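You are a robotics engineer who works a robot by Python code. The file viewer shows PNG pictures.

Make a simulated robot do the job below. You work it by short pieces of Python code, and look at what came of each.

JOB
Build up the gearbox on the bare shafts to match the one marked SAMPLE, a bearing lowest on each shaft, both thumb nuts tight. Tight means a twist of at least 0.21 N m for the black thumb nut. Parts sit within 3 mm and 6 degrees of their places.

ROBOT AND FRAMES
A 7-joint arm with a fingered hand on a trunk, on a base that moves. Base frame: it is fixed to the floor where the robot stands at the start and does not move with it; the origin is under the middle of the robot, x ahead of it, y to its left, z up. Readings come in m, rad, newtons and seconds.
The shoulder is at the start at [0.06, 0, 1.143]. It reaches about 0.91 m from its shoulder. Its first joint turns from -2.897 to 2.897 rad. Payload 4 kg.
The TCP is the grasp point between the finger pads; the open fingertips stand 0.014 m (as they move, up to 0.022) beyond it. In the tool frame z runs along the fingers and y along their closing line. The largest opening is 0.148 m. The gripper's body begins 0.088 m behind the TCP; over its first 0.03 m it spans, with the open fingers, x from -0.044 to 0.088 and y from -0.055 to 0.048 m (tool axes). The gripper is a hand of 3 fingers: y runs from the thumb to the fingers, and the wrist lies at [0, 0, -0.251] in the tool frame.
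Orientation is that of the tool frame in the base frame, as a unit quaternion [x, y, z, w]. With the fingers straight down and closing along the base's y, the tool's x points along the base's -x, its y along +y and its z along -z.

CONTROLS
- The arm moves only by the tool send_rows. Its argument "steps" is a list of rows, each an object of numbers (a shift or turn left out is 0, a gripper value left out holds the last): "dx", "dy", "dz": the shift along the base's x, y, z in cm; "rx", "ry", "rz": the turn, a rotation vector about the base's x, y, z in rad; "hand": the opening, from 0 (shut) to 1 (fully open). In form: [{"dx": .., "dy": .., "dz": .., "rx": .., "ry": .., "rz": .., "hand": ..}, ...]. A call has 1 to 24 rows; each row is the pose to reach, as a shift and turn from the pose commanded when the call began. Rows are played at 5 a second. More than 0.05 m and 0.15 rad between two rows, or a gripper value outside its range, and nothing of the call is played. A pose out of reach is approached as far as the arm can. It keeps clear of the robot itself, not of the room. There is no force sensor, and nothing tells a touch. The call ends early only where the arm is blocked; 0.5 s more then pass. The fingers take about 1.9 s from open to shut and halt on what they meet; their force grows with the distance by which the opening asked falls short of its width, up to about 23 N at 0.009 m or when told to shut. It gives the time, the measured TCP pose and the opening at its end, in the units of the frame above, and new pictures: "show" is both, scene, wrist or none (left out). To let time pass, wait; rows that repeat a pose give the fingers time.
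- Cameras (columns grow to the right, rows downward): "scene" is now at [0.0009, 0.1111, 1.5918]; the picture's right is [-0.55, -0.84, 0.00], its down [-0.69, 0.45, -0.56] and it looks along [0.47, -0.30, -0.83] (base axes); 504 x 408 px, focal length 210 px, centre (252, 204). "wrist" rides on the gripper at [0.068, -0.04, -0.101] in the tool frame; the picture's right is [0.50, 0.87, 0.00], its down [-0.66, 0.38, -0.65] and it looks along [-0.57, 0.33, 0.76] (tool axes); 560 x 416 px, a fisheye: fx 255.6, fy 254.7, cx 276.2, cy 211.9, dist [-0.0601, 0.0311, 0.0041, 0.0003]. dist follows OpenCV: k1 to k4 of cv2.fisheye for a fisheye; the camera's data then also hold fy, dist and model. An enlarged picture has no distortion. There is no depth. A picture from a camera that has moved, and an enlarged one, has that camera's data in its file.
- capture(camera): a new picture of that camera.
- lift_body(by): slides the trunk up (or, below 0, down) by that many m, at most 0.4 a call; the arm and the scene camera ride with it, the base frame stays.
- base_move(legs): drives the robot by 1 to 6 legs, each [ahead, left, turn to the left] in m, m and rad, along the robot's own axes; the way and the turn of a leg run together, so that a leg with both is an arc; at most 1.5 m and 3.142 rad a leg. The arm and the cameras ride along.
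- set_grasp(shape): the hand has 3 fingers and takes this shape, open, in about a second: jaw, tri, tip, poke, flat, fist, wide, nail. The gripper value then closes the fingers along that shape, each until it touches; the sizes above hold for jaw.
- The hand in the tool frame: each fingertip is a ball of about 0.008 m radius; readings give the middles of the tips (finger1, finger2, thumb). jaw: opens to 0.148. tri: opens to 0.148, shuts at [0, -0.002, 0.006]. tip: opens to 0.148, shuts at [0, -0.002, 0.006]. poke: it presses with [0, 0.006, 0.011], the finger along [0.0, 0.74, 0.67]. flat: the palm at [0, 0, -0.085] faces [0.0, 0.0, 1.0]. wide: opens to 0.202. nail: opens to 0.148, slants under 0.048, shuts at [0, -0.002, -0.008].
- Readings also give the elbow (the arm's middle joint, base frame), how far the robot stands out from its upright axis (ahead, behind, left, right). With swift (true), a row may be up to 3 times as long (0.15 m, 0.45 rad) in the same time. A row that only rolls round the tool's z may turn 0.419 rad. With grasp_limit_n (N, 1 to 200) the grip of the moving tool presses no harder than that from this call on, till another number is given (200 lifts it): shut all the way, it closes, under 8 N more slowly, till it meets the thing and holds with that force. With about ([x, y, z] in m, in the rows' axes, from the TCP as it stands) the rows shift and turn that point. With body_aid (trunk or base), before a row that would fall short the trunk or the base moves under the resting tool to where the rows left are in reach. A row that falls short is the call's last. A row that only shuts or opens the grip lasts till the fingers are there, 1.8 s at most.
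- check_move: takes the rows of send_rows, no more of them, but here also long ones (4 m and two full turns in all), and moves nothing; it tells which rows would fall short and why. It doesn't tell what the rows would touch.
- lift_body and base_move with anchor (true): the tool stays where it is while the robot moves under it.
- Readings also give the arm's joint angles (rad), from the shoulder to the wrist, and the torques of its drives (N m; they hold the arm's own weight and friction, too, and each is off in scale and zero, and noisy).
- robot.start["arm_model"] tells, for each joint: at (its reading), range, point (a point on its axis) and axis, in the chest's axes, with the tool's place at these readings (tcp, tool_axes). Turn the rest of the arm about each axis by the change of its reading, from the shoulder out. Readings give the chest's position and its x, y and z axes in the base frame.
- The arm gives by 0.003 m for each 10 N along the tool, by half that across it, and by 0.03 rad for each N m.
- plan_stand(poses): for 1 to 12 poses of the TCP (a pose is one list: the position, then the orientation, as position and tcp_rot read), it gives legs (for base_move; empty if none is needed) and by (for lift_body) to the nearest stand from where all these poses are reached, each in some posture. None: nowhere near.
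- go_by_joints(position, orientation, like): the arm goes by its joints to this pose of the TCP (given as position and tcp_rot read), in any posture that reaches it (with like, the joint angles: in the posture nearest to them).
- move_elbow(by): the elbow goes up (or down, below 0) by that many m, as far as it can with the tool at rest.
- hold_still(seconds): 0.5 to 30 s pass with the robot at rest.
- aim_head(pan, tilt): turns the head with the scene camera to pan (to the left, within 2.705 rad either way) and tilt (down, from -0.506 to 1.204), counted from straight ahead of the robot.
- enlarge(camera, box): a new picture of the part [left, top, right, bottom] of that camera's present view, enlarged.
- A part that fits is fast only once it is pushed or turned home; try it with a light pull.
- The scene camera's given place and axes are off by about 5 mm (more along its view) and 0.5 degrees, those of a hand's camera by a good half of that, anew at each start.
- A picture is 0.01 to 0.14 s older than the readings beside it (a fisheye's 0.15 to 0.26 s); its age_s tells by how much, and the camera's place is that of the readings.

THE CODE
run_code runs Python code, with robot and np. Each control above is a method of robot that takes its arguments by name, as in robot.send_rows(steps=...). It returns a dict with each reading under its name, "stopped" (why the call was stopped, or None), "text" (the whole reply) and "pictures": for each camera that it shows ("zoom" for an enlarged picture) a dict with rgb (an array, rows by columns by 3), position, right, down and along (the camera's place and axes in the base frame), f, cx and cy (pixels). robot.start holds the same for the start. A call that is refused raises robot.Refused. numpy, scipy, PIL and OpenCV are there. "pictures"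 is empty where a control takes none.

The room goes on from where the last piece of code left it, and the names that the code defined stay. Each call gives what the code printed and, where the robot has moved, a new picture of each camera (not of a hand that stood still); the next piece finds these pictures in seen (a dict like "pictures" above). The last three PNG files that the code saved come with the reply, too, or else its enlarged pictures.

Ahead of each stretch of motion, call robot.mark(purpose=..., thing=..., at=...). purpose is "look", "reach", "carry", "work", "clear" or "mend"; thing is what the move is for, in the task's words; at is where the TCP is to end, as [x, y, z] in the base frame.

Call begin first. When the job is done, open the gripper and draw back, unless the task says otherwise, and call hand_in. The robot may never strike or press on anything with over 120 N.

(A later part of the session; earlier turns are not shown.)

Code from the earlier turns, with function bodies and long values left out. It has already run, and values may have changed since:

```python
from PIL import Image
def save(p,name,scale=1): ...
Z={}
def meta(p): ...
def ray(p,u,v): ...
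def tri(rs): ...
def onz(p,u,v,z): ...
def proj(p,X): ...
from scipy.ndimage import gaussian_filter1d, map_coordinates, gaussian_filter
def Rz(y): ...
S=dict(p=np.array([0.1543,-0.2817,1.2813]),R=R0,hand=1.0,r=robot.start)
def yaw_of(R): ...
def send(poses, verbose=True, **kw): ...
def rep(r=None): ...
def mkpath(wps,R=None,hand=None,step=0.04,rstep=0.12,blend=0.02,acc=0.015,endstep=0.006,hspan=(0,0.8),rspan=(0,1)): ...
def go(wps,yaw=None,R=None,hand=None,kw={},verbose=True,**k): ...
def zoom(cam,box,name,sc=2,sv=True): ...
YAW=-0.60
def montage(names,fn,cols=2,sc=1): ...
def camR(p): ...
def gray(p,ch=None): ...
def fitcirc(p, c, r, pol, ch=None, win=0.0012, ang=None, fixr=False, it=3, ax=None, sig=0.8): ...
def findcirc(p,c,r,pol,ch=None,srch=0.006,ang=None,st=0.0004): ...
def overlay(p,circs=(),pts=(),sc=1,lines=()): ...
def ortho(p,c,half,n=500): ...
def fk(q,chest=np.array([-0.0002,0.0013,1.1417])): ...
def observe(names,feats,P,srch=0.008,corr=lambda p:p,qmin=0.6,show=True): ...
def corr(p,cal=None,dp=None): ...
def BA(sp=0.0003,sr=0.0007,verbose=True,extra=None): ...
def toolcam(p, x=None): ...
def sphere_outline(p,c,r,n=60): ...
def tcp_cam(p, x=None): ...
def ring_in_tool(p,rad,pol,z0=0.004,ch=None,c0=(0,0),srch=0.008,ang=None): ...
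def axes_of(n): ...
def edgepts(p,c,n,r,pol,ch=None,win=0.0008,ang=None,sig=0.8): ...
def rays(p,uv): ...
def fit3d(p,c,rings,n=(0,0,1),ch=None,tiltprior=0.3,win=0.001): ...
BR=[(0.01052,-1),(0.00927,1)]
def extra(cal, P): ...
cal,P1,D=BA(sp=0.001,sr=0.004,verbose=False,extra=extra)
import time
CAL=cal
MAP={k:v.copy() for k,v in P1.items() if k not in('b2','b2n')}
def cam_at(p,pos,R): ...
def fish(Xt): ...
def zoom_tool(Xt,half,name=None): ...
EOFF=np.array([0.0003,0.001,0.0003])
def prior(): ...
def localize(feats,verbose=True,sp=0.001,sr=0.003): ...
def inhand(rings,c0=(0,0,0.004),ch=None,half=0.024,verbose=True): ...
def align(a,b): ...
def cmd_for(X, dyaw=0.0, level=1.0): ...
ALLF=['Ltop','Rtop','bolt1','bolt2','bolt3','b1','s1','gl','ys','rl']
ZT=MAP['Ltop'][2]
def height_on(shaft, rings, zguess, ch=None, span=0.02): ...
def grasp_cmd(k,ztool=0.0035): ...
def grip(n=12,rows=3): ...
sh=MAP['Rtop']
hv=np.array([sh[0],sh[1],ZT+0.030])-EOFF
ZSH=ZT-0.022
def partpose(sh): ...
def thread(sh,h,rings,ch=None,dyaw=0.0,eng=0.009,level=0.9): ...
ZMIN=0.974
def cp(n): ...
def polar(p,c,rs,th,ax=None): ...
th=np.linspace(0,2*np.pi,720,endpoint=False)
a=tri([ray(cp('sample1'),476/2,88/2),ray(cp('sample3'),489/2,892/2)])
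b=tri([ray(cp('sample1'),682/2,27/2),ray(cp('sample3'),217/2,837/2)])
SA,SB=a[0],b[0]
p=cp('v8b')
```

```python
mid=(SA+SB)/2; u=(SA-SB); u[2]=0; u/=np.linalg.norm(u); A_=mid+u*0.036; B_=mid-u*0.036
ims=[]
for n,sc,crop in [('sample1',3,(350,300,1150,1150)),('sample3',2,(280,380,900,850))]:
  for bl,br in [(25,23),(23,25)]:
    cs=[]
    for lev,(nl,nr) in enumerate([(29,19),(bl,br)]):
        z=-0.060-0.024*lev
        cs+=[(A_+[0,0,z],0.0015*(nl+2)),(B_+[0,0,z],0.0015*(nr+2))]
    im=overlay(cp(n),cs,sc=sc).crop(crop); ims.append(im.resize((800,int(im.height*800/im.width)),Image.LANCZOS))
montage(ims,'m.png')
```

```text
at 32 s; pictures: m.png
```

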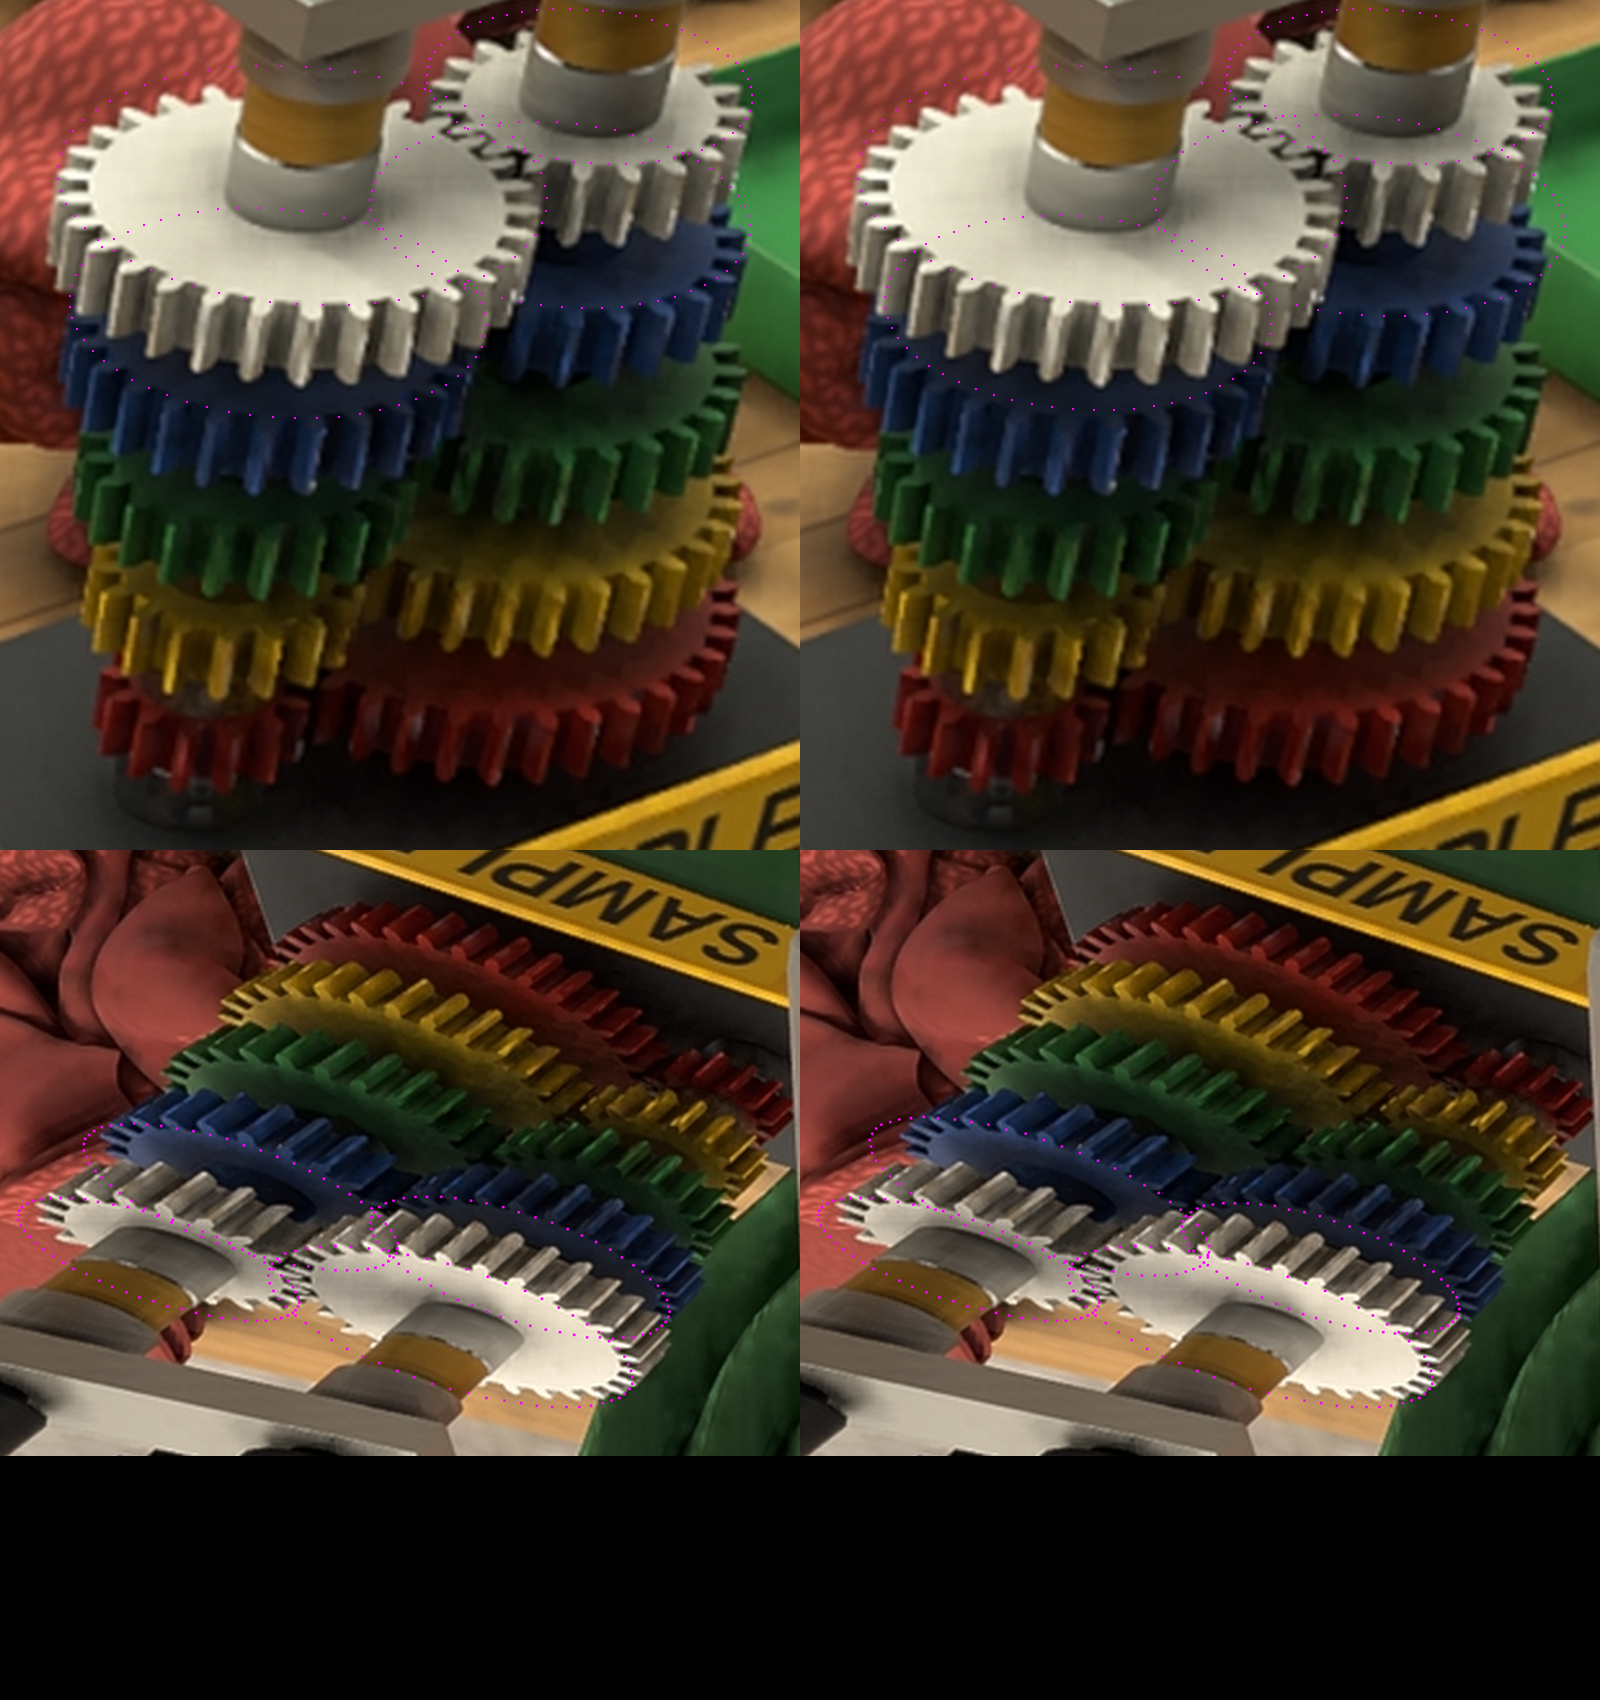

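```python
for k in ['b1']: MAP.pop(k,None)
ALLF=['Ltop','Rtop','bolt1','bolt2','bolt3','s1','gl','ys','gs','bs','rl','ws']
HUB=[(0.0092,1),(0.0134,-1)]
def reach(k,thing,yaw=YAW,ztool=0.0035,zc=1.088,g=None):
    g=grasp_cmd(k,ztool) if g is None else g; p=S['p'].copy()
    robot.mark(purpose='reach',thing=thing,at=g.tolist())
    d=g[:2]-p[:2]; L=np.linalg.norm(d); u=d/L
    # stay above the studs until 0.10 m from both shafts
    s=0.0
    while s<L-0.01 and min(np.linalg.norm(p[:2]+u*s-MAP[t][:2]) for t in('Ltop','Rtop'))<0.105: s+=0.005
    w=[[p[0],p[1],max(zc+0.008,p[2]+0.02)],[*(p[:2]+u*s),zc+0.008],[g[0],g[1],0.96],g]
    r=go(w,yaw=yaw,blend=0.012,endstep=0.003,acc=0.012,step=0.045,rspan=(0.25,0.85))
    time.sleep(0.4); return r
reach('rl','big red gear')
p=zoom_tool([0,0,0.004],0.024,'inhand'); q=toolcam(p); c=findcirc(q,[0,0,0.0035],0.0092,1); print(fitcirc(q,c,0.0092,1),fitcirc(q,c,0.0134,-1))
zoom_tool([0,0,0.016],0.065,'gearv'); montage(['inhand','gearv'],'m.png')
```

```text
t 35.9 pos [0.3973, -0.0096, 0.8865] err mm [0.6 1.4 1.9] rot err mrad [-5.6 -4.5  3.3] w 0.047 stop None
  tips [[0.0269, 0.0165, 0.0043], [-0.0273, 0.0149, 0.0062], [0.0001, -0.0314, 0.0055]] q [-0.063, 0.475, -0.103, 2.299, 0.12, 0.368, -1.115] tau [0.07, -10.03, -0.2, -2.83, -0.07, 0.1, 0.11] chest [-0.0011, 0.0, 1.143]
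(array([ 0.00023737, -0.00150509,  0.0035    ]), np.float64(0.009256254402041211), 0.010359809594275016, 0.7916666666666666) (array([ 0.00024994, -0.00148344,  0.0035    ]), np.float64(0.013352382453924954), 0.012810652746058991, 0.9666666666666667)
at 36 s; pictures: scene, wrist, m.png
```

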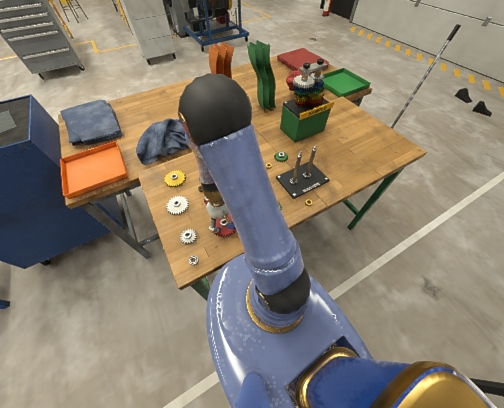

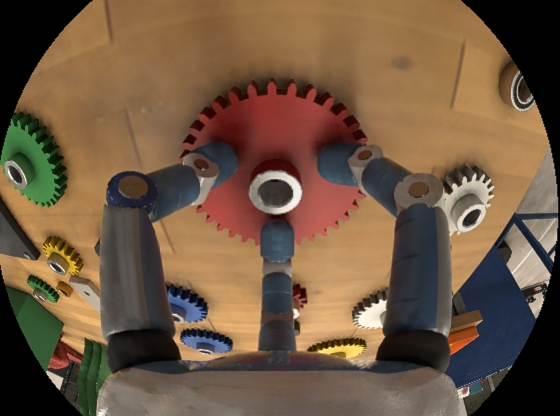

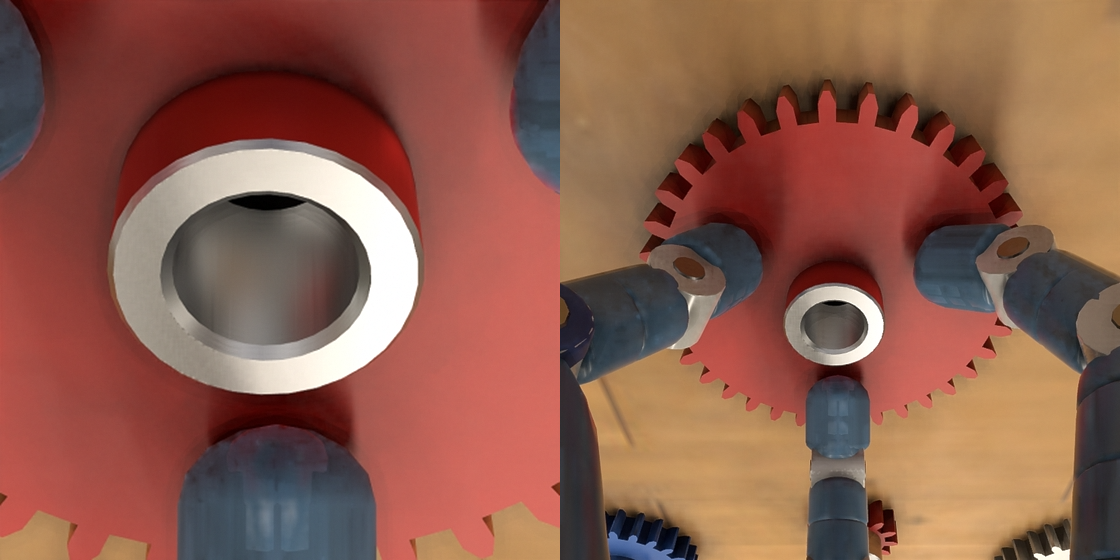

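```python
HUB=[(0.0093,1),(0.0134,-1)]
def grip(n=12,rows=3,shift=(0,0,0)):
    return send([(S['p']+np.array(shift),S['R'],0.0)]*(1+rows),grasp_limit_n=n)
def carry(sh,thing,h,zend,rpart=0.056,yaw=YAW,clear=0.012):
    X=MAP[sh]; robot.mark(purpose='carry',thing=thing,at=[X[0],X[1],zend])
    p=S['p'].copy(); hv=np.array([X[0],X[1],ZT+h+0.005+clear])-EOFF; zc=hv[2]+0.008
    d=hv[:2]-p[:2]; L=np.linalg.norm(d); u=d/L; s=0.0
    while s<L and min(np.linalg.norm(p[:2]+u*s-MAP[t][:2]) for t in('Ltop','Rtop'))>max(rpart,0.06)+0.045: s+=0.005
    w=[[p[0],p[1],0.95],[*(p[:2]+u*s),zc+0.004],[hv[0],hv[1],zc+0.004],hv]
    r=go(w,yaw=yaw,blend=0.010,endstep=0.003,acc=0.010,step=0.04,rspan=(0.1,0.8))
    time.sleep(0.4); return r
grip(18,shift=(0,0,0.0012))
inhand(HUB)
carry('Rtop','big red gear',0.024,ZMIN)
localize(ALLF); inhand(HUB); partpose('Rtop')
```

```text
t 37.2 pos [0.3971, -0.0106, 0.8868] err mm [0.4 0.4 1. ] rot err mrad [-6.2 -6.5  3.3] w 0.0225 stop None
  tips [[0.0166, 0.0101, 0.0056], [-0.0188, 0.0098, 0.0067], [0.0001, -0.0199, 0.006]] q [-0.066, 0.473, -0.106, 2.3, 0.119, 0.37, -1.112] tau [0.34, -9.05, 0.71, -2.5, 0.1, 0.31, -0.02] chest [-0.001, -0.0002, 1.1429]
in hand [ 0.13 -0.19  4.23] tilt deg [0.31 0.16] res 0.012 q 0.99
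t 41.1 pos [0.4051, -0.4401, 1.0904] err mm [ 0.2  0.1 -0.1] rot err mrad [ 1.3 -2.5  3.3] w 0.022 stop None
  tips [[0.0134, 0.0089, 0.0052], [-0.0166, 0.0084, 0.0059], [0.0, -0.0188, 0.0062]] q [0.702, 0.686, -0.367, 1.15, 0.236, 1.342, -2.019] tau [-0.13, -21.67, -1.95, -9.6, -0.14, -0.17, 0.09] chest [0.0005, -0.001, 1.141]
Ltop 0.02; bolt1 0.1; bolt2 0.15; gl 0.09; ys 0.01; bs 0.03; 
 actual-cmd mm [ 0.65  0.15 -0.11] mrad [-0.9 -0.4  2. ] sd [0.22 0.18 0.25 0.75 0.98 0.72]
in hand [-0.75 -1.42  4.97] tilt deg [1.99 1.39] res 0.009 q 0.99
part top - axis mm [ 0.17 -2.44] z 1.0854 tilt [ 0.84 -2.22]
at 41 s; pictures: scene, wrist, 186_zoom.png, 187_zoom.png, 188_zoom.png
```

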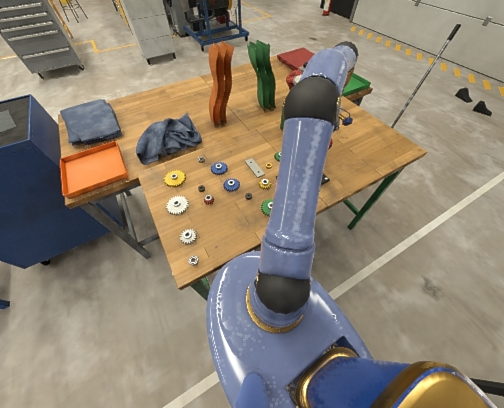

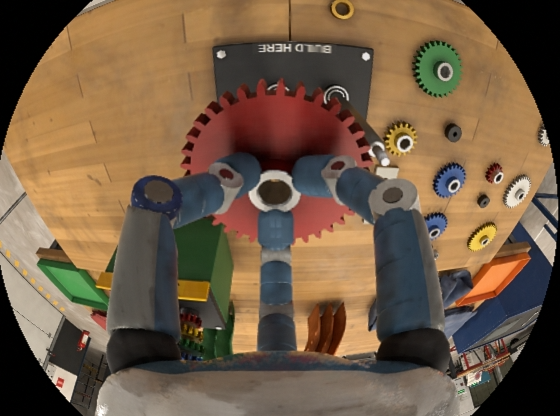

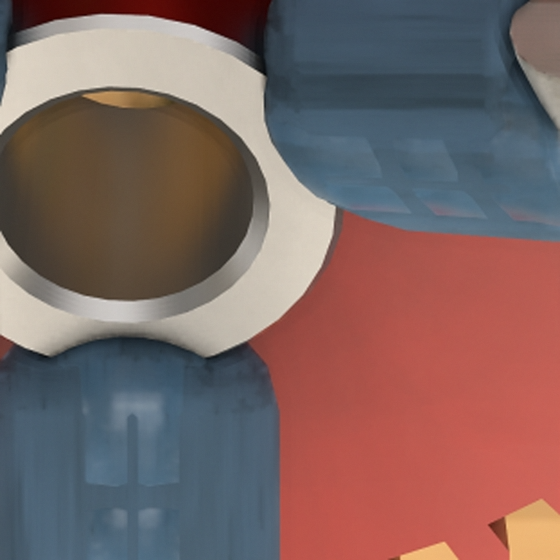

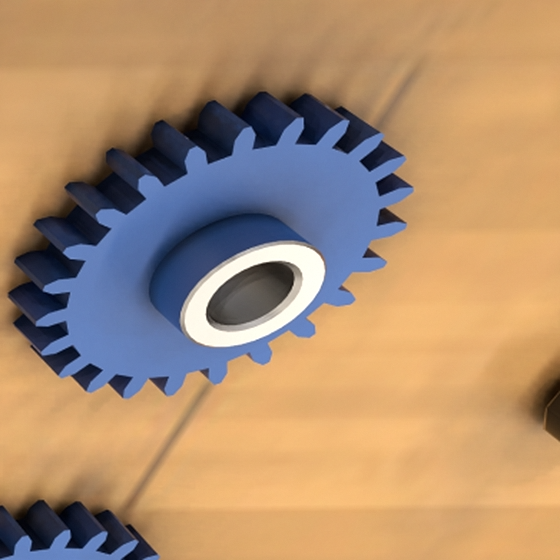

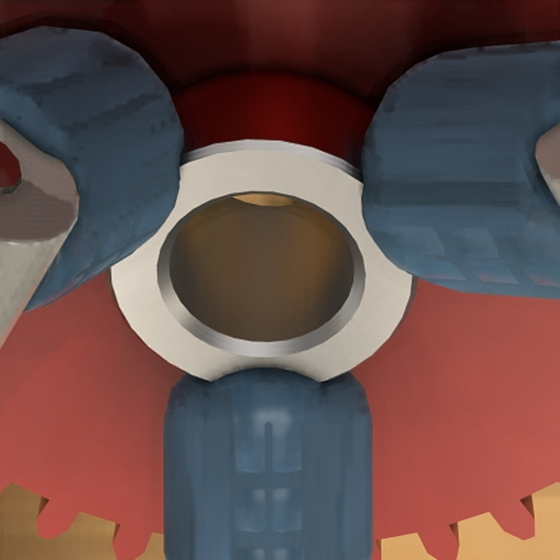

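```python
ZSH=1.0288
ok=thread('Rtop',0.024,HUB,eng=0.010)
save(Z['inhand'],'m.png',1)
```

```text
part top - axis mm [ 0.17 -2.44] z 1.0854 tilt [ 0.84 -2.22]
t 43.0 pos [0.4047, -0.4391, 1.0475] err mm [ 0.1 -1.5 -0.3] rot err mrad [1.6 0.5 5.2] w 0.0221 stop None
  tips [[0.0144, 0.0082, 0.0052], [-0.0166, 0.0084, 0.0059], [0.0, -0.0188, 0.0062]] q [0.682, 0.682, -0.356, 1.295, 0.232, 1.169, -2.023] tau [0.41, -21.12, -1.96, -9.08, -0.17, 0.14, 0.05] chest [0.0006, -0.0012, 1.141]
Rtop 0.01; bolt1 0.07; bolt2 0.07; gl 0.07; ys 0.07; bs 0.09; 
 actual-cmd mm [ 0.64  0.47 -0.34] mrad [ 0.8 -0.2  1.5] sd [0.23 0.12 0.26 0.85 1.18 0.66]
in hand [-0.53 -1.7   4.93] tilt deg [1.32 1.38] res 0.009 q 0.99
part top - axis mm [-0.35  0.22] z 1.0426 tilt [-0.46  0.07]
threaded True
at 43 s; pictures: scene, wrist, m.png
```

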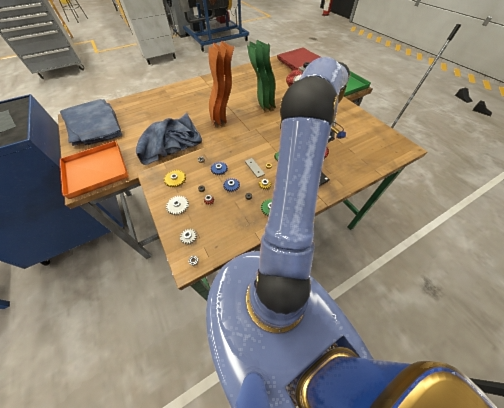

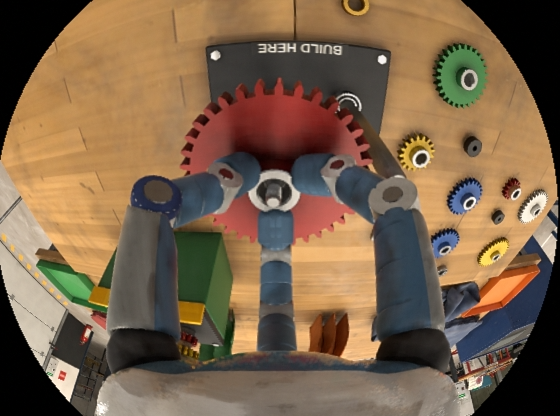

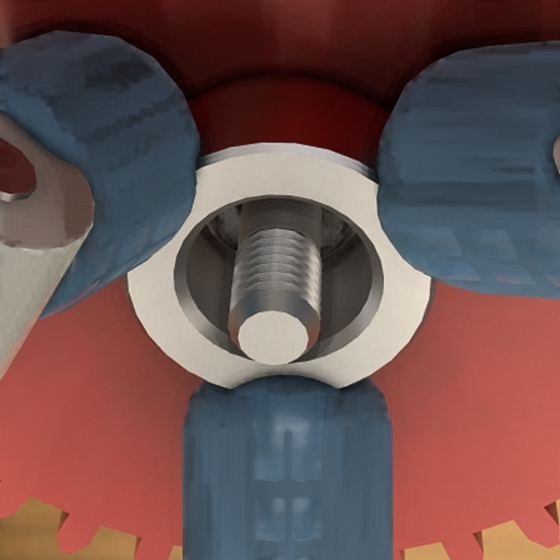

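```python
def phase(q,ctop,N,ax=None,sector=None,sig=14):
    # q: picture with camera; ctop: centre of the gear's upper face; returns angle of a tooth (mod 2pi/N)
    th=np.linspace(0,2*np.pi,N*40,endpoint=False); rp=0.0015*N
    rs=np.r_[rp-0.0062,rp-0.0054,np.arange(rp-0.002,rp+0.0011,0.0005)]
    I,ok=polar(q,ctop,rs,th,ax); ref=I[:2].mean(0)
    m=np.exp(-((I[2:]-ref)**2).sum(-1)/3/sig**2).mean(0); ok=ok.all(0)
    if sector is not None: ok&=((np.degrees(th)-sector[0])%360)<=(sector[1]-sector[0])
    z=m*np.exp(1j*N*th)
    # per-pitch sums, so that hidden stretches drop out
    zs=(z*ok).reshape(N,40).sum(1)/40*ok.reshape(N,40).all(1)
    good=np.abs(zs)>0.6*np.sort(np.abs(zs))[-3]
    a=np.angle(zs[good].sum()); dev=np.angle(zs[good]*np.exp(-1j*a)); a+=np.median(dev)
    return a/N,int(good.sum()),float(np.median(np.abs(dev-np.median(dev)))/N*rp*1e3),float(np.abs(zs[good]).mean())
def toothpts(c,N,ph,ax=None,dr=0.0):
    ex,ey=(np.array([1.,0,0]),np.array([0,1.,0])) if ax is None else ax
    t=ph+np.arange(N)*2*np.pi/N; return [np.array(c)+(0.0015*N+dr)*(np.cos(a)*ex+np.sin(a)*ey) for a in t]
def seated_phase(sh,zface,N,name='ph_s',sector=None):
    pos,R=S['act']; c=np.array([*MAP[sh][:2],zface]); p=zoom_tool(R.inv().apply(c-pos),0.0015*N+0.012,name); q=cam_at(p,pos,R)
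    out=phase(q,c,N,sector=sector); print(sh,N,'phase deg',round(np.degrees(out[0]),2),out[1:])
    return out[0],overlay(q,pts=toothpts(c,N,out[0]))
def held_phase(N,name='ph_h'):
    pos,R=S['act']; p=zoom_tool(S['c']+S['n']*0.012,0.0015*N+0.010,name); q=cam_at(p,pos,R)
    c=pos+R.apply(S['c']+S['n']*0.012); ax=axes_of(-R.apply(S['n']))
    out=phase(q,c,N,ax); print('held',N,'phase deg',round(np.degrees(out[0]),2),out[1:])
    return out[0],overlay(q,pts=toothpts(c,N,out[0],ax))
ZMIN=0.973
r=go([[S['p'][0],S['p'][1],ZMIN]],step=0.016,endstep=0.004,acc=0.006)
time.sleep(0.3); localize(ALLF); inhand(HUB,c0=S['c']); partpose('Rtop'); ph,im1=held_phase(35)
robot.mark(purpose='clear',thing='big red gear',at=[0.405,-0.44,1.09])
r=send([(S['p'],S['R'],0.32)])
time.sleep(0.8)
ZB=0.8728
localize(ALLF); print(height_on('Rtop',HUB,ZB+0.036))
PH={}
PH['rl'],im2=seated_phase('Rtop',ZB+0.024,35)
montage([im1,im2],'m.png',sc=1.3)
```

```text
t 44.6 pos [0.4058, -0.4366, 0.9719] err mm [ 1.2  1.  -1.1] rot err mrad [1.6 0.5 5.2] w 0.0221 stop None
  tips [[0.0158, 0.0084, 0.0046], [-0.0166, 0.0084, 0.0059], [0.0, -0.0188, 0.0062]] q [0.696, 0.766, -0.321, 1.388, 0.253, 0.993, -2.039] tau [-0.1, -21.48, -1.98, -8.16, -0.19, 0.26, 0.09] chest [0.0006, -0.0013, 1.141]
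Ltop 0.05; bolt1 0.06; bolt2 0.17; ys 0.04; gs 0.11; bs 0.1; 
 actual-cmd mm [0.75 0.45 0.27] mrad [1.3 0.4 1.3] sd [0.13 0.12 0.11 0.68 0.89 0.57]
in hand [-0.69 -1.83  5.56] tilt deg [1.51 1.48] res 0.007 q 0.97
part top - axis mm [-0.18 -0.02] z 0.9678 tilt [-0.33 -0.15]
held 35 phase deg -1.65 (22, 0.04787921034050126, 0.2565048581550831)
t 45.8 pos [0.4054, -0.4364, 0.9724] err mm [ 0.8  1.2 -0.6] rot err mrad [ 1.  -1.4  5.2] w 0.0451 stop None
  tips [[0.0276, 0.0162, 0.0058], [-0.0275, 0.0158, 0.0063], [0.0, -0.0312, 0.0053]] q [0.696, 0.768, -0.321, 1.386, 0.253, 0.995, -2.039] tau [0.33, -17.41, -1.43, -6.99, -0.06, -0.12, 0.04] chest [0.0002, -0.0007, 1.141]
Ltop 0.04; bolt1 0.07; bolt2 0.15; ys 0.05; gs 0.08; bs 0.08; 
 actual-cmd mm [ 0.33  1.13 -0.06] mrad [0.  0.1 1.2] sd [0.13 0.12 0.1  0.67 0.89 0.57]
(np.float64(0.9087999999999978), np.float64(19.36861003556689))
Rtop 35 phase deg -2.88 (25, 0.05587947049358382, 0.2671000708186442)
at 46 s; pictures: scene, wrist, m.png
```

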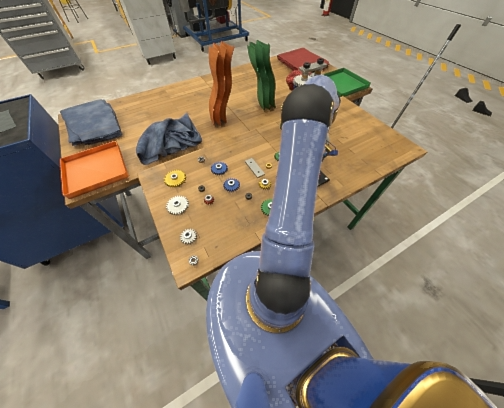

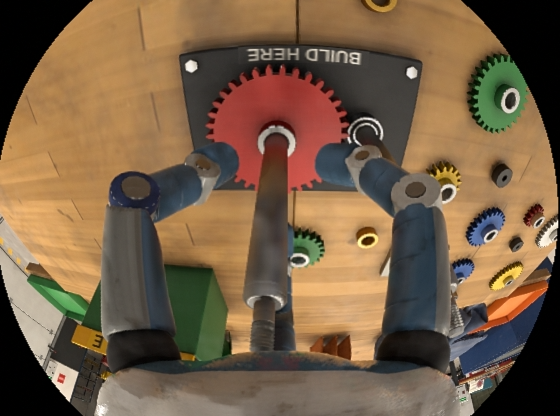

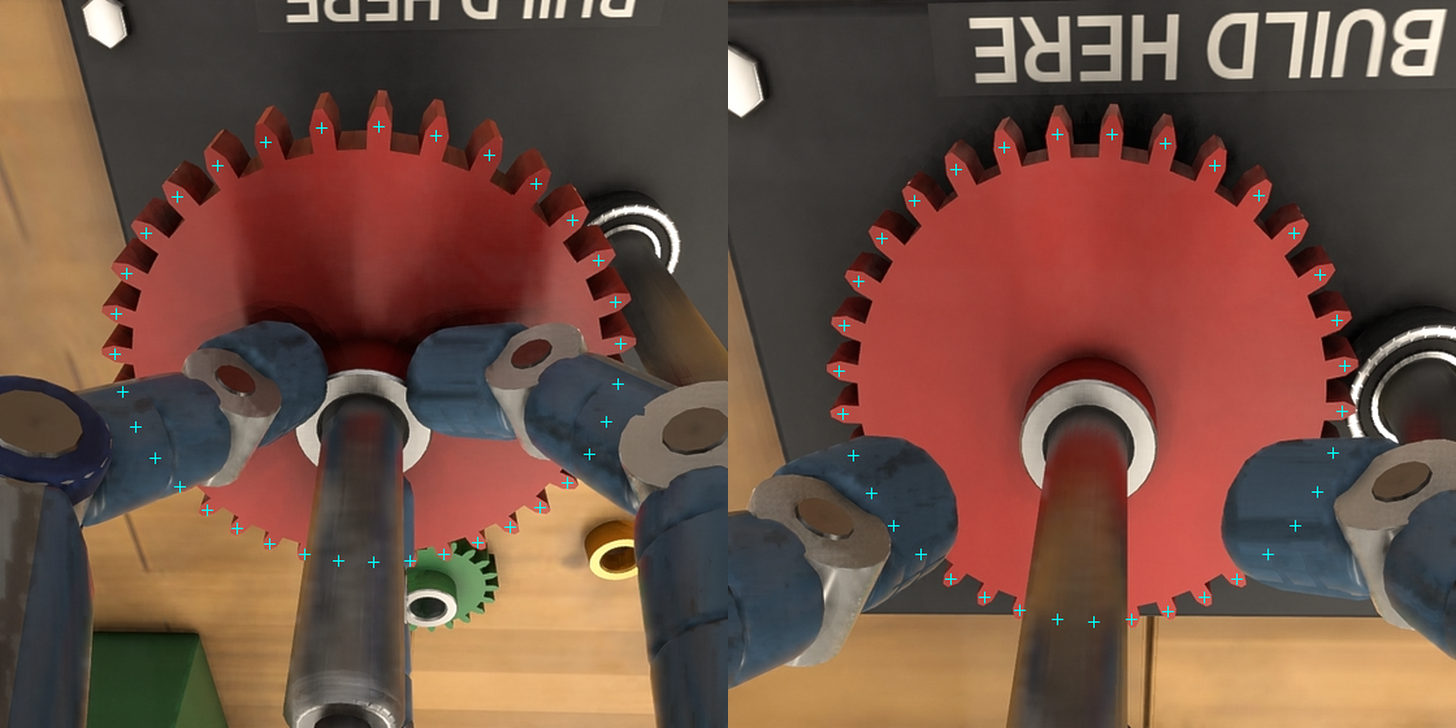

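```python
MAP.pop('rl',None)
reach('rs','small red gear',ztool=0.005)
inhand(HUB); zoom_tool([0,0,0.016],0.05,'gearv'); montage(['inhand','gearv'],'m.png')
```

```text
t 49.9 pos [0.5344, -0.0124, 0.8878] err mm [0.5 0.4 1.7] rot err mrad [-0.6 -1.9 -1.1] w 0.0455 stop None
  tips [[0.0276, 0.0162, 0.0058], [-0.0278, 0.0155, 0.006], [0.0, -0.0312, 0.0053]] q [-0.105, 0.723, -0.171, 1.773, 0.183, 0.658, -1.14] tau [0.35, -16.4, -0.7, -5.49, -0.02, -0.15, 0.03] chest [0.0002, 0.0012, 1.1426]
in hand [-0.63 -1.65  3.69] tilt deg [0.07 0.03] res 0.01 q 1.0
at 50 s; pictures: scene, wrist, m.png
```

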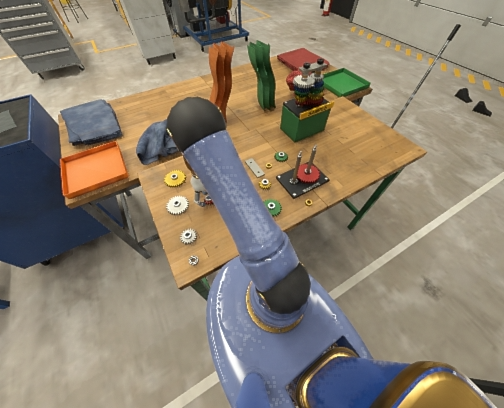

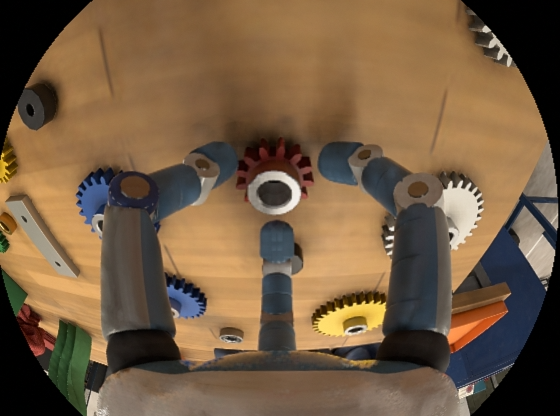

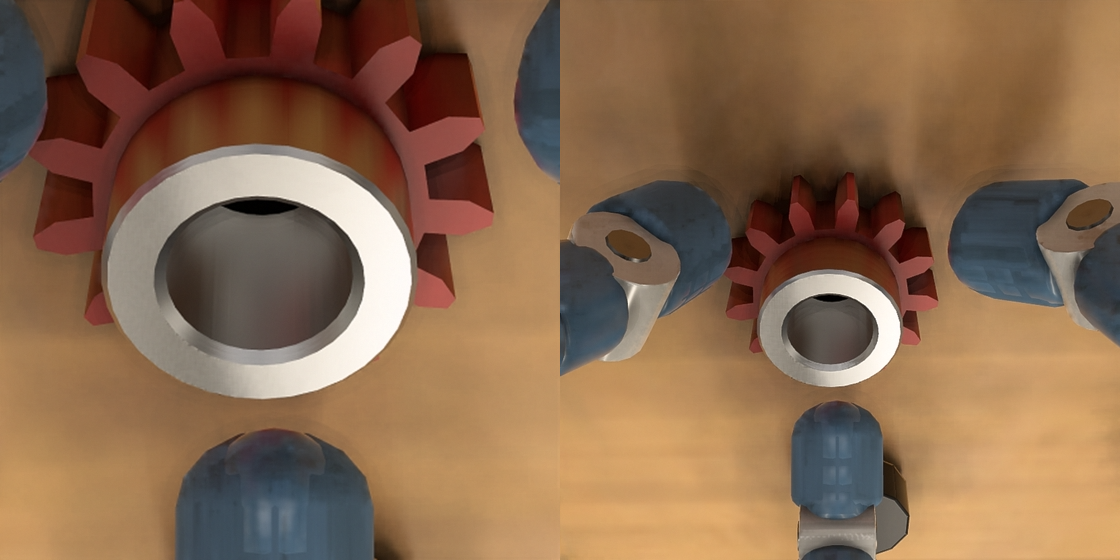

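```python
def grip_c(n,ztool=0.0048,rows=3):
    sh=S['R'].apply(S['c']-np.array([0,0,ztool])); assert np.linalg.norm(sh)<0.005
    return grip(n,rows,shift=sh)
ALPHA=np.arctan2(*(MAP['Ltop']-MAP['Rtop'])[[1,0]])
def wrap(a,per): return (a+per/2)%per-per/2
def mesh_turn(phR,NR,phL,NL):
    return wrap(ALPHA+np.pi+(np.pi-NR*(phR-ALPHA))/NL-phL,2*np.pi/NL)
grip_c(9)
carry('Ltop','small red gear',0.024,ZMIN,rpart=0.025)
localize(ALLF); inhand(HUB); partpose('Ltop')
ph,im1=held_phase(13); ph2,im2=seated_phase('Rtop',ZB+0.024,35)
print('turn deg',np.degrees(mesh_turn(ph2,35,ph,13)))
montage([im1,im2],'m.png',sc=1.3)
```

```text
t 51.1 pos [0.5324, -0.0127, 0.8893] err mm [-1.1  1.8  2.1] rot err mrad [-1.2 -3.8 -1.1] w 0.0218 stop None
  tips [[0.0176, 0.0096, 0.0074], [-0.0186, 0.0109, 0.0067], [0.0, -0.0195, 0.0063]] q [-0.101, 0.717, -0.171, 1.778, 0.183, 0.658, -1.143] tau [0.56, -15.17, -0.58, -5.91, -0.07, -0.11, 0.04] chest [0.0001, 0.0012, 1.1426]
t 54.7 pos [0.4083, -0.3684, 1.0918] err mm [-0.5 -0.1  1.3] rot err mrad [ 1.3 -2.5 -1.1] w 0.0227 stop None
  tips [[0.0168, 0.0089, 0.0069], [-0.0177, 0.0097, 0.0051], [-0.0004, -0.0177, 0.0066]] q [0.552, 0.517, -0.382, 1.438, 0.201, 1.222, -1.929] tau [-0.08, -16.12, -1.39, -7.53, -0.13, -0.16, 0.09] chest [0.0003, 0.001, 1.1427]
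Rtop 0.02; bolt1 0.12; bolt2 0.07; bolt3 0.09; gl 0.05; ys 0.06; gs 0.03; bs 0.1; 
 actual-cmd mm [0.36 1.15 1.66] mrad [ 1.8 -2.4 -2. ] sd [0.2  0.24 0.22 1.07 0.9  0.63]
in hand [-1.05  0.14  4.62] tilt deg [0.59 0.95] res 0.009 q 0.98
part top - axis mm [ 1.02 -0.32] z 1.0876 tilt [-0.18 -1.22]
held 13 phase deg 10.88 (4, 1.23708238585153, 0.2084519430580409)
Rtop 35 phase deg -2.89 (33, 0.08801837880199054, 0.267578948458518)
turn deg 13.021172202464953
at 55 s; pictures: scene, wrist, m.png
```

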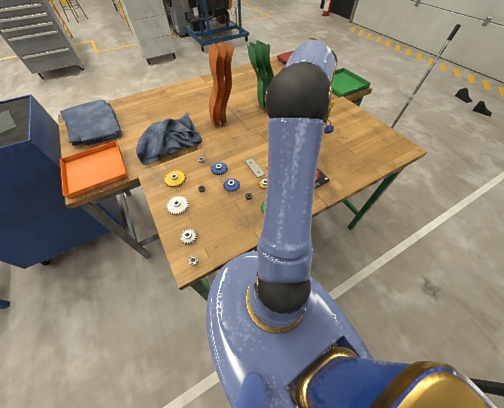

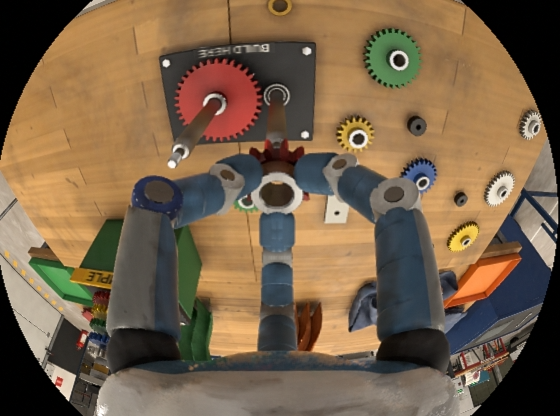

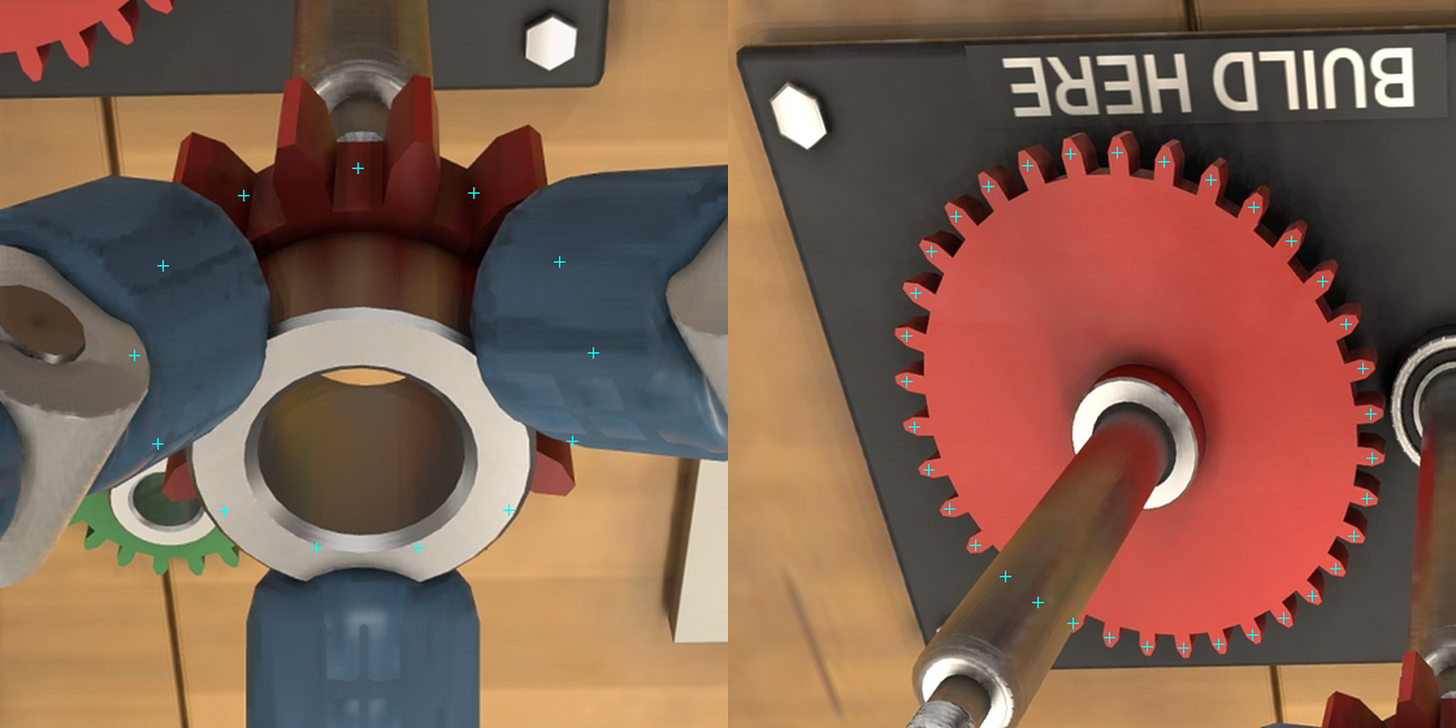

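```python
def held_phase_sil(N,ch,name='ph_h',sec=48):
    pos,R=S['act']; p=zoom_tool(S['c']+S['n']*0.012,0.0015*N+0.010,name); q=cam_at(p,pos,R)
    c=pos+R.apply(S['c']+S['n']*0.024); ax=axes_of(-R.apply(S['n'])); v=q['position']-c; a0=np.arctan2(v@ax[1],v@ax[0])
    k=int(round(np.radians(sec)*2/(2*np.pi/N))); th=a0+(np.arange(k*60)/60-k/2+1/120)*2*np.pi/N
    I,ok=polar(q,c,0.0015*N+np.array([0.0012,0.0018,0.0024]),th,ax)
    ch=np.array(ch,float); I=I/np.maximum(np.linalg.norm(I,axis=-1,keepdims=True),1); m=np.exp(-np.sum((I-ch/np.linalg.norm(ch))**2,-1)/0.12**2).mean(0)
    a=np.angle((m*np.exp(1j*N*th)).sum())/N
    per=[round(float(np.degrees(wrap(np.angle((m*np.exp(1j*N*th))[i*60:(i+1)*60].sum())/N-a,2*np.pi/N))),2) for i in range(k)]
    print('held sil',N,round(np.degrees(a),2),per,round(m.mean(),2))
    return a,overlay(q,pts=toothpts(c,N,a,ax,0.003)+toothpts(c-R.apply(S['n'])*0.012,N,a,ax,0.003))
print(Z['ph_h']['rgb'][80,222],Z['ph_h']['rgb'][80,325],Z['ph_h']['rgb'][120,145],Z['ph_h']['rgb'][120,405])
ph,im1=held_phase_sil(13,[115,35,25]); PH['rl']=ph2
print('turn deg',np.degrees(mesh_turn(ph2,35,ph,13)))
montage([im1],'m.png',sc=1.5)
```

```text
[136  43  36] [114  30  22] [82 20 14] [93 25 19]
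held sil 13 -2.37 [0.05, -0.2, 0.15] 0.16
turn deg -1.4124501946111778
at 55 s; pictures: m.png
```

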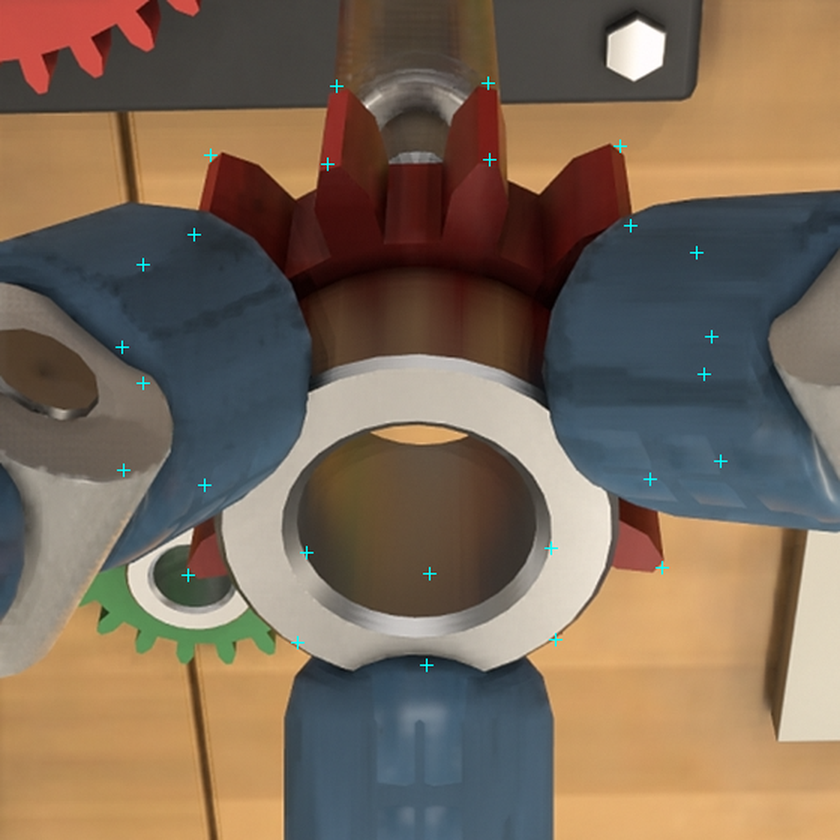

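```python
ok=thread('Ltop',0.024,HUB,eng=0.010,dyaw=mesh_turn(PH['rl'],35,ph,13))
if ok:
    ph,im1=held_phase_sil(13,[115,35,25]); dy=mesh_turn(PH['rl'],35,ph,13); print('turn',np.degrees(dy))
    pc,Rc=cmd_for([*MAP['Ltop'][:2],0.969],dyaw=dy,level=0.7); pc[2]=ZMIN
    r=go([pc],R=Rc,step=0.016,endstep=0.004,acc=0.006)
    time.sleep(0.3); localize(ALLF); inhand(HUB,c0=S['c']); partpose('Ltop')
    ph,im1=held_phase_sil(13,[115,35,25]); ph2,im2=seated_phase('Rtop',ZB+0.024,35); print('turn',np.degrees(mesh_turn(ph2,35,ph,13)))
    montage([im1,im2],'m.png',sc=1.2)
```

```text
part top - axis mm [ 1.02 -0.32] z 1.0876 tilt [-0.18 -1.22]
t 56.4 pos [0.4086, -0.3682, 1.0457] err mm [ 0.8 -0.4 -0. ] rot err mrad [-1.2 -0.9  4.5] w 0.0228 stop None
  tips [[0.0168, 0.0089, 0.0069], [-0.0177, 0.0097, 0.0051], [-0.0004, -0.0177, 0.0066]] q [0.541, 0.552, -0.375, 1.532, 0.202, 1.084, -1.906] tau [0.47, -15.84, -1.34, -7.16, -0.09, -0.19, 0.02] chest [0.0003, 0.0009, 1.1427]
Ltop 0.02; bolt1 0.08; bolt2 0.11; bolt3 0.03; gl 0.08; ys 0.02; gs 0.05; bs 0.12; 
 actual-cmd mm [0.87 0.91 1.56] mrad [-2.1 -0.6 -0.1] sd [0.16 0.11 0.17 0.64 0.77 0.58]
in hand [-0.94  0.    4.42] tilt deg [0.59 1.1 ] res 0.011 q 0.98
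part top - axis mm [ 0.33 -0.3 ] z 1.0429 tilt [-0.01 -0.02]
threaded True
held sil 13 -2.93 [0.49, -0.1, -0.19] 0.14
turn -0.8560855886703826
t 58.1 pos [0.4073, -0.3678, 0.9734] err mm [-0.2 -0.3  0.4] rot err mrad [ 1.6  0.  -1.4] w 0.0227 stop None
  tips [[0.0149, 0.0085, 0.0052], [-0.0177, 0.0097, 0.0051], [-0.0004, -0.0177, 0.0066]] q [0.564, 0.648, -0.34, 1.613, 0.237, 0.911, -1.915] tau [0.12, -16.98, -1.37, -6.73, -0.12, -0.11, 0.05] chest [0.0003, 0.001, 1.1427]
Rtop 0.1; bolt1 0.26; bolt2 0.08; gl 0.09; gs 0.04; bs 0.06; 
 actual-cmd mm [0.68 1.2  0.62] mrad [ 0.4  1.1 -1.6] sd [0.13 0.16 0.1  0.97 1.04 0.57]
in hand [-1.37 -0.    4.63] tilt deg [0.46 1.3 ] res 0.008 q 0.97
part top - axis mm [0.14 0.03] z 0.969 tilt [-0.13 -0.23]
held sil 13 -5.53 [0.0, 0.44, -0.3] 0.17
Rtop 35 phase deg -2.94 (24, 0.03061381493368784, 0.2647741963075217)
turn 1.858484344977739
at 58 s; pictures: scene, wrist, m.png
```

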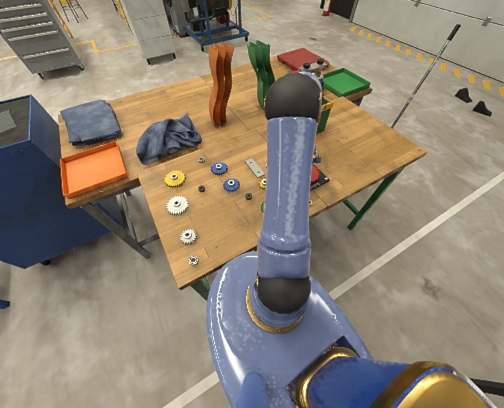

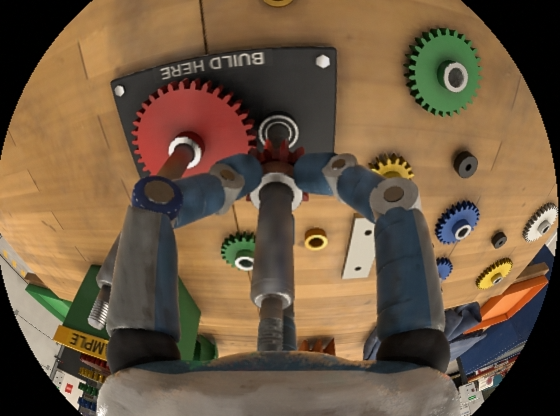

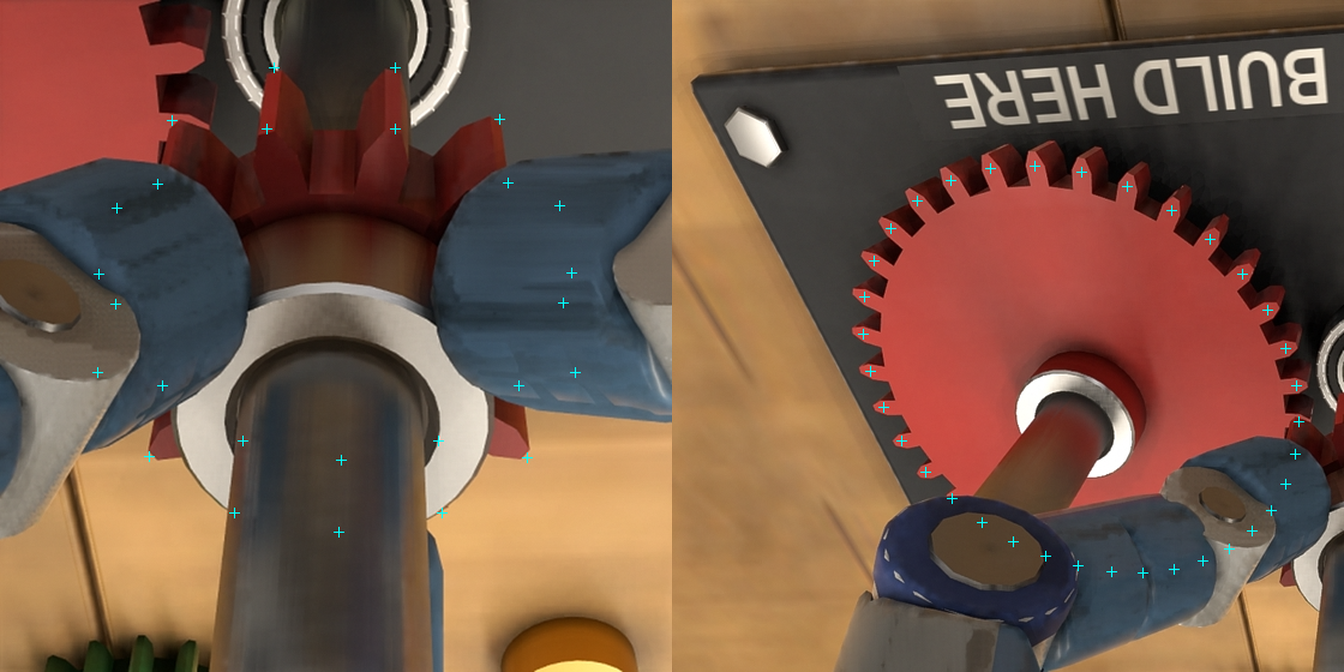

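```python
def turn_about_axis(sh,dy,dz=0.0):
    ax=np.array([*MAP[sh][:2],0])-S['E'][0]*[1,1,0]
    return ax+Rz(dy).apply(S['p']-ax)+[0,0,dz],Rz(dy)*S['R']
pc,Rc=turn_about_axis('Ltop',np.radians(2.1))
send([(pc,Rc,None)])
robot.mark(purpose='clear',thing='small red gear',at=[0.408,-0.368,1.09])
r=send([(S['p'],S['R'],0.32)])
time.sleep(0.8)
localize(ALLF); print(height_on('Ltop',HUB,ZB+0.036))
pos,R=S['act']; p=zoom_tool(R.inv().apply(np.array([*MAP['Ltop'][:2],0.897])+[0,-0.01,0]-pos),0.05,'chk'); save(p,'m.png',1.5)
```

```text
t 58.6 pos [0.4073, -0.3679, 0.9739] err mm [-0.2 -0.4  0.9] rot err mrad [ 2.3  2.3 -0.2] w 0.0219 stop None
  tips [[0.016, 0.0084, 0.0056], [-0.0177, 0.0097, 0.0051], [-0.0004, -0.0177, 0.0066]] q [0.569, 0.646, -0.332, 1.613, 0.23, 0.911, -1.943] tau [0.69, -16.79, -1.14, -7.19, -0.13, -0.14, 0.07] chest [0.0002, 0.001, 1.1427]
t 59.9 pos [0.4074, -0.368, 0.9737] err mm [-0.1 -0.5  0.7] rot err mrad [ 1.7  0.4 -0.1] w 0.0459 stop None
  tips [[0.0277, 0.0159, 0.0063], [-0.0275, 0.0165, 0.006], [-0.0001, -0.0311, 0.0067]] q [0.569, 0.646, -0.33, 1.613, 0.23, 0.911, -1.944] tau [0.41, -15.84, -1.42, -6.92, -0.07, -0.09, 0.04] chest [0.0002, 0.0011, 1.1427]
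bolt1 0.07; bolt2 0.1; bolt3 0.07; gl 0.08; gs 0.05; bs 0.08; 
 actual-cmd mm [ 0.94  1.   -0.25] mrad [ 0.4  0.3 -3.2] sd [0.16 0.17 0.15 1.08 1.23 0.57]
(np.float64(0.9089999999999978), np.float64(20.514841052593376))
at 60 s; pictures: scene, wrist, m.png
```

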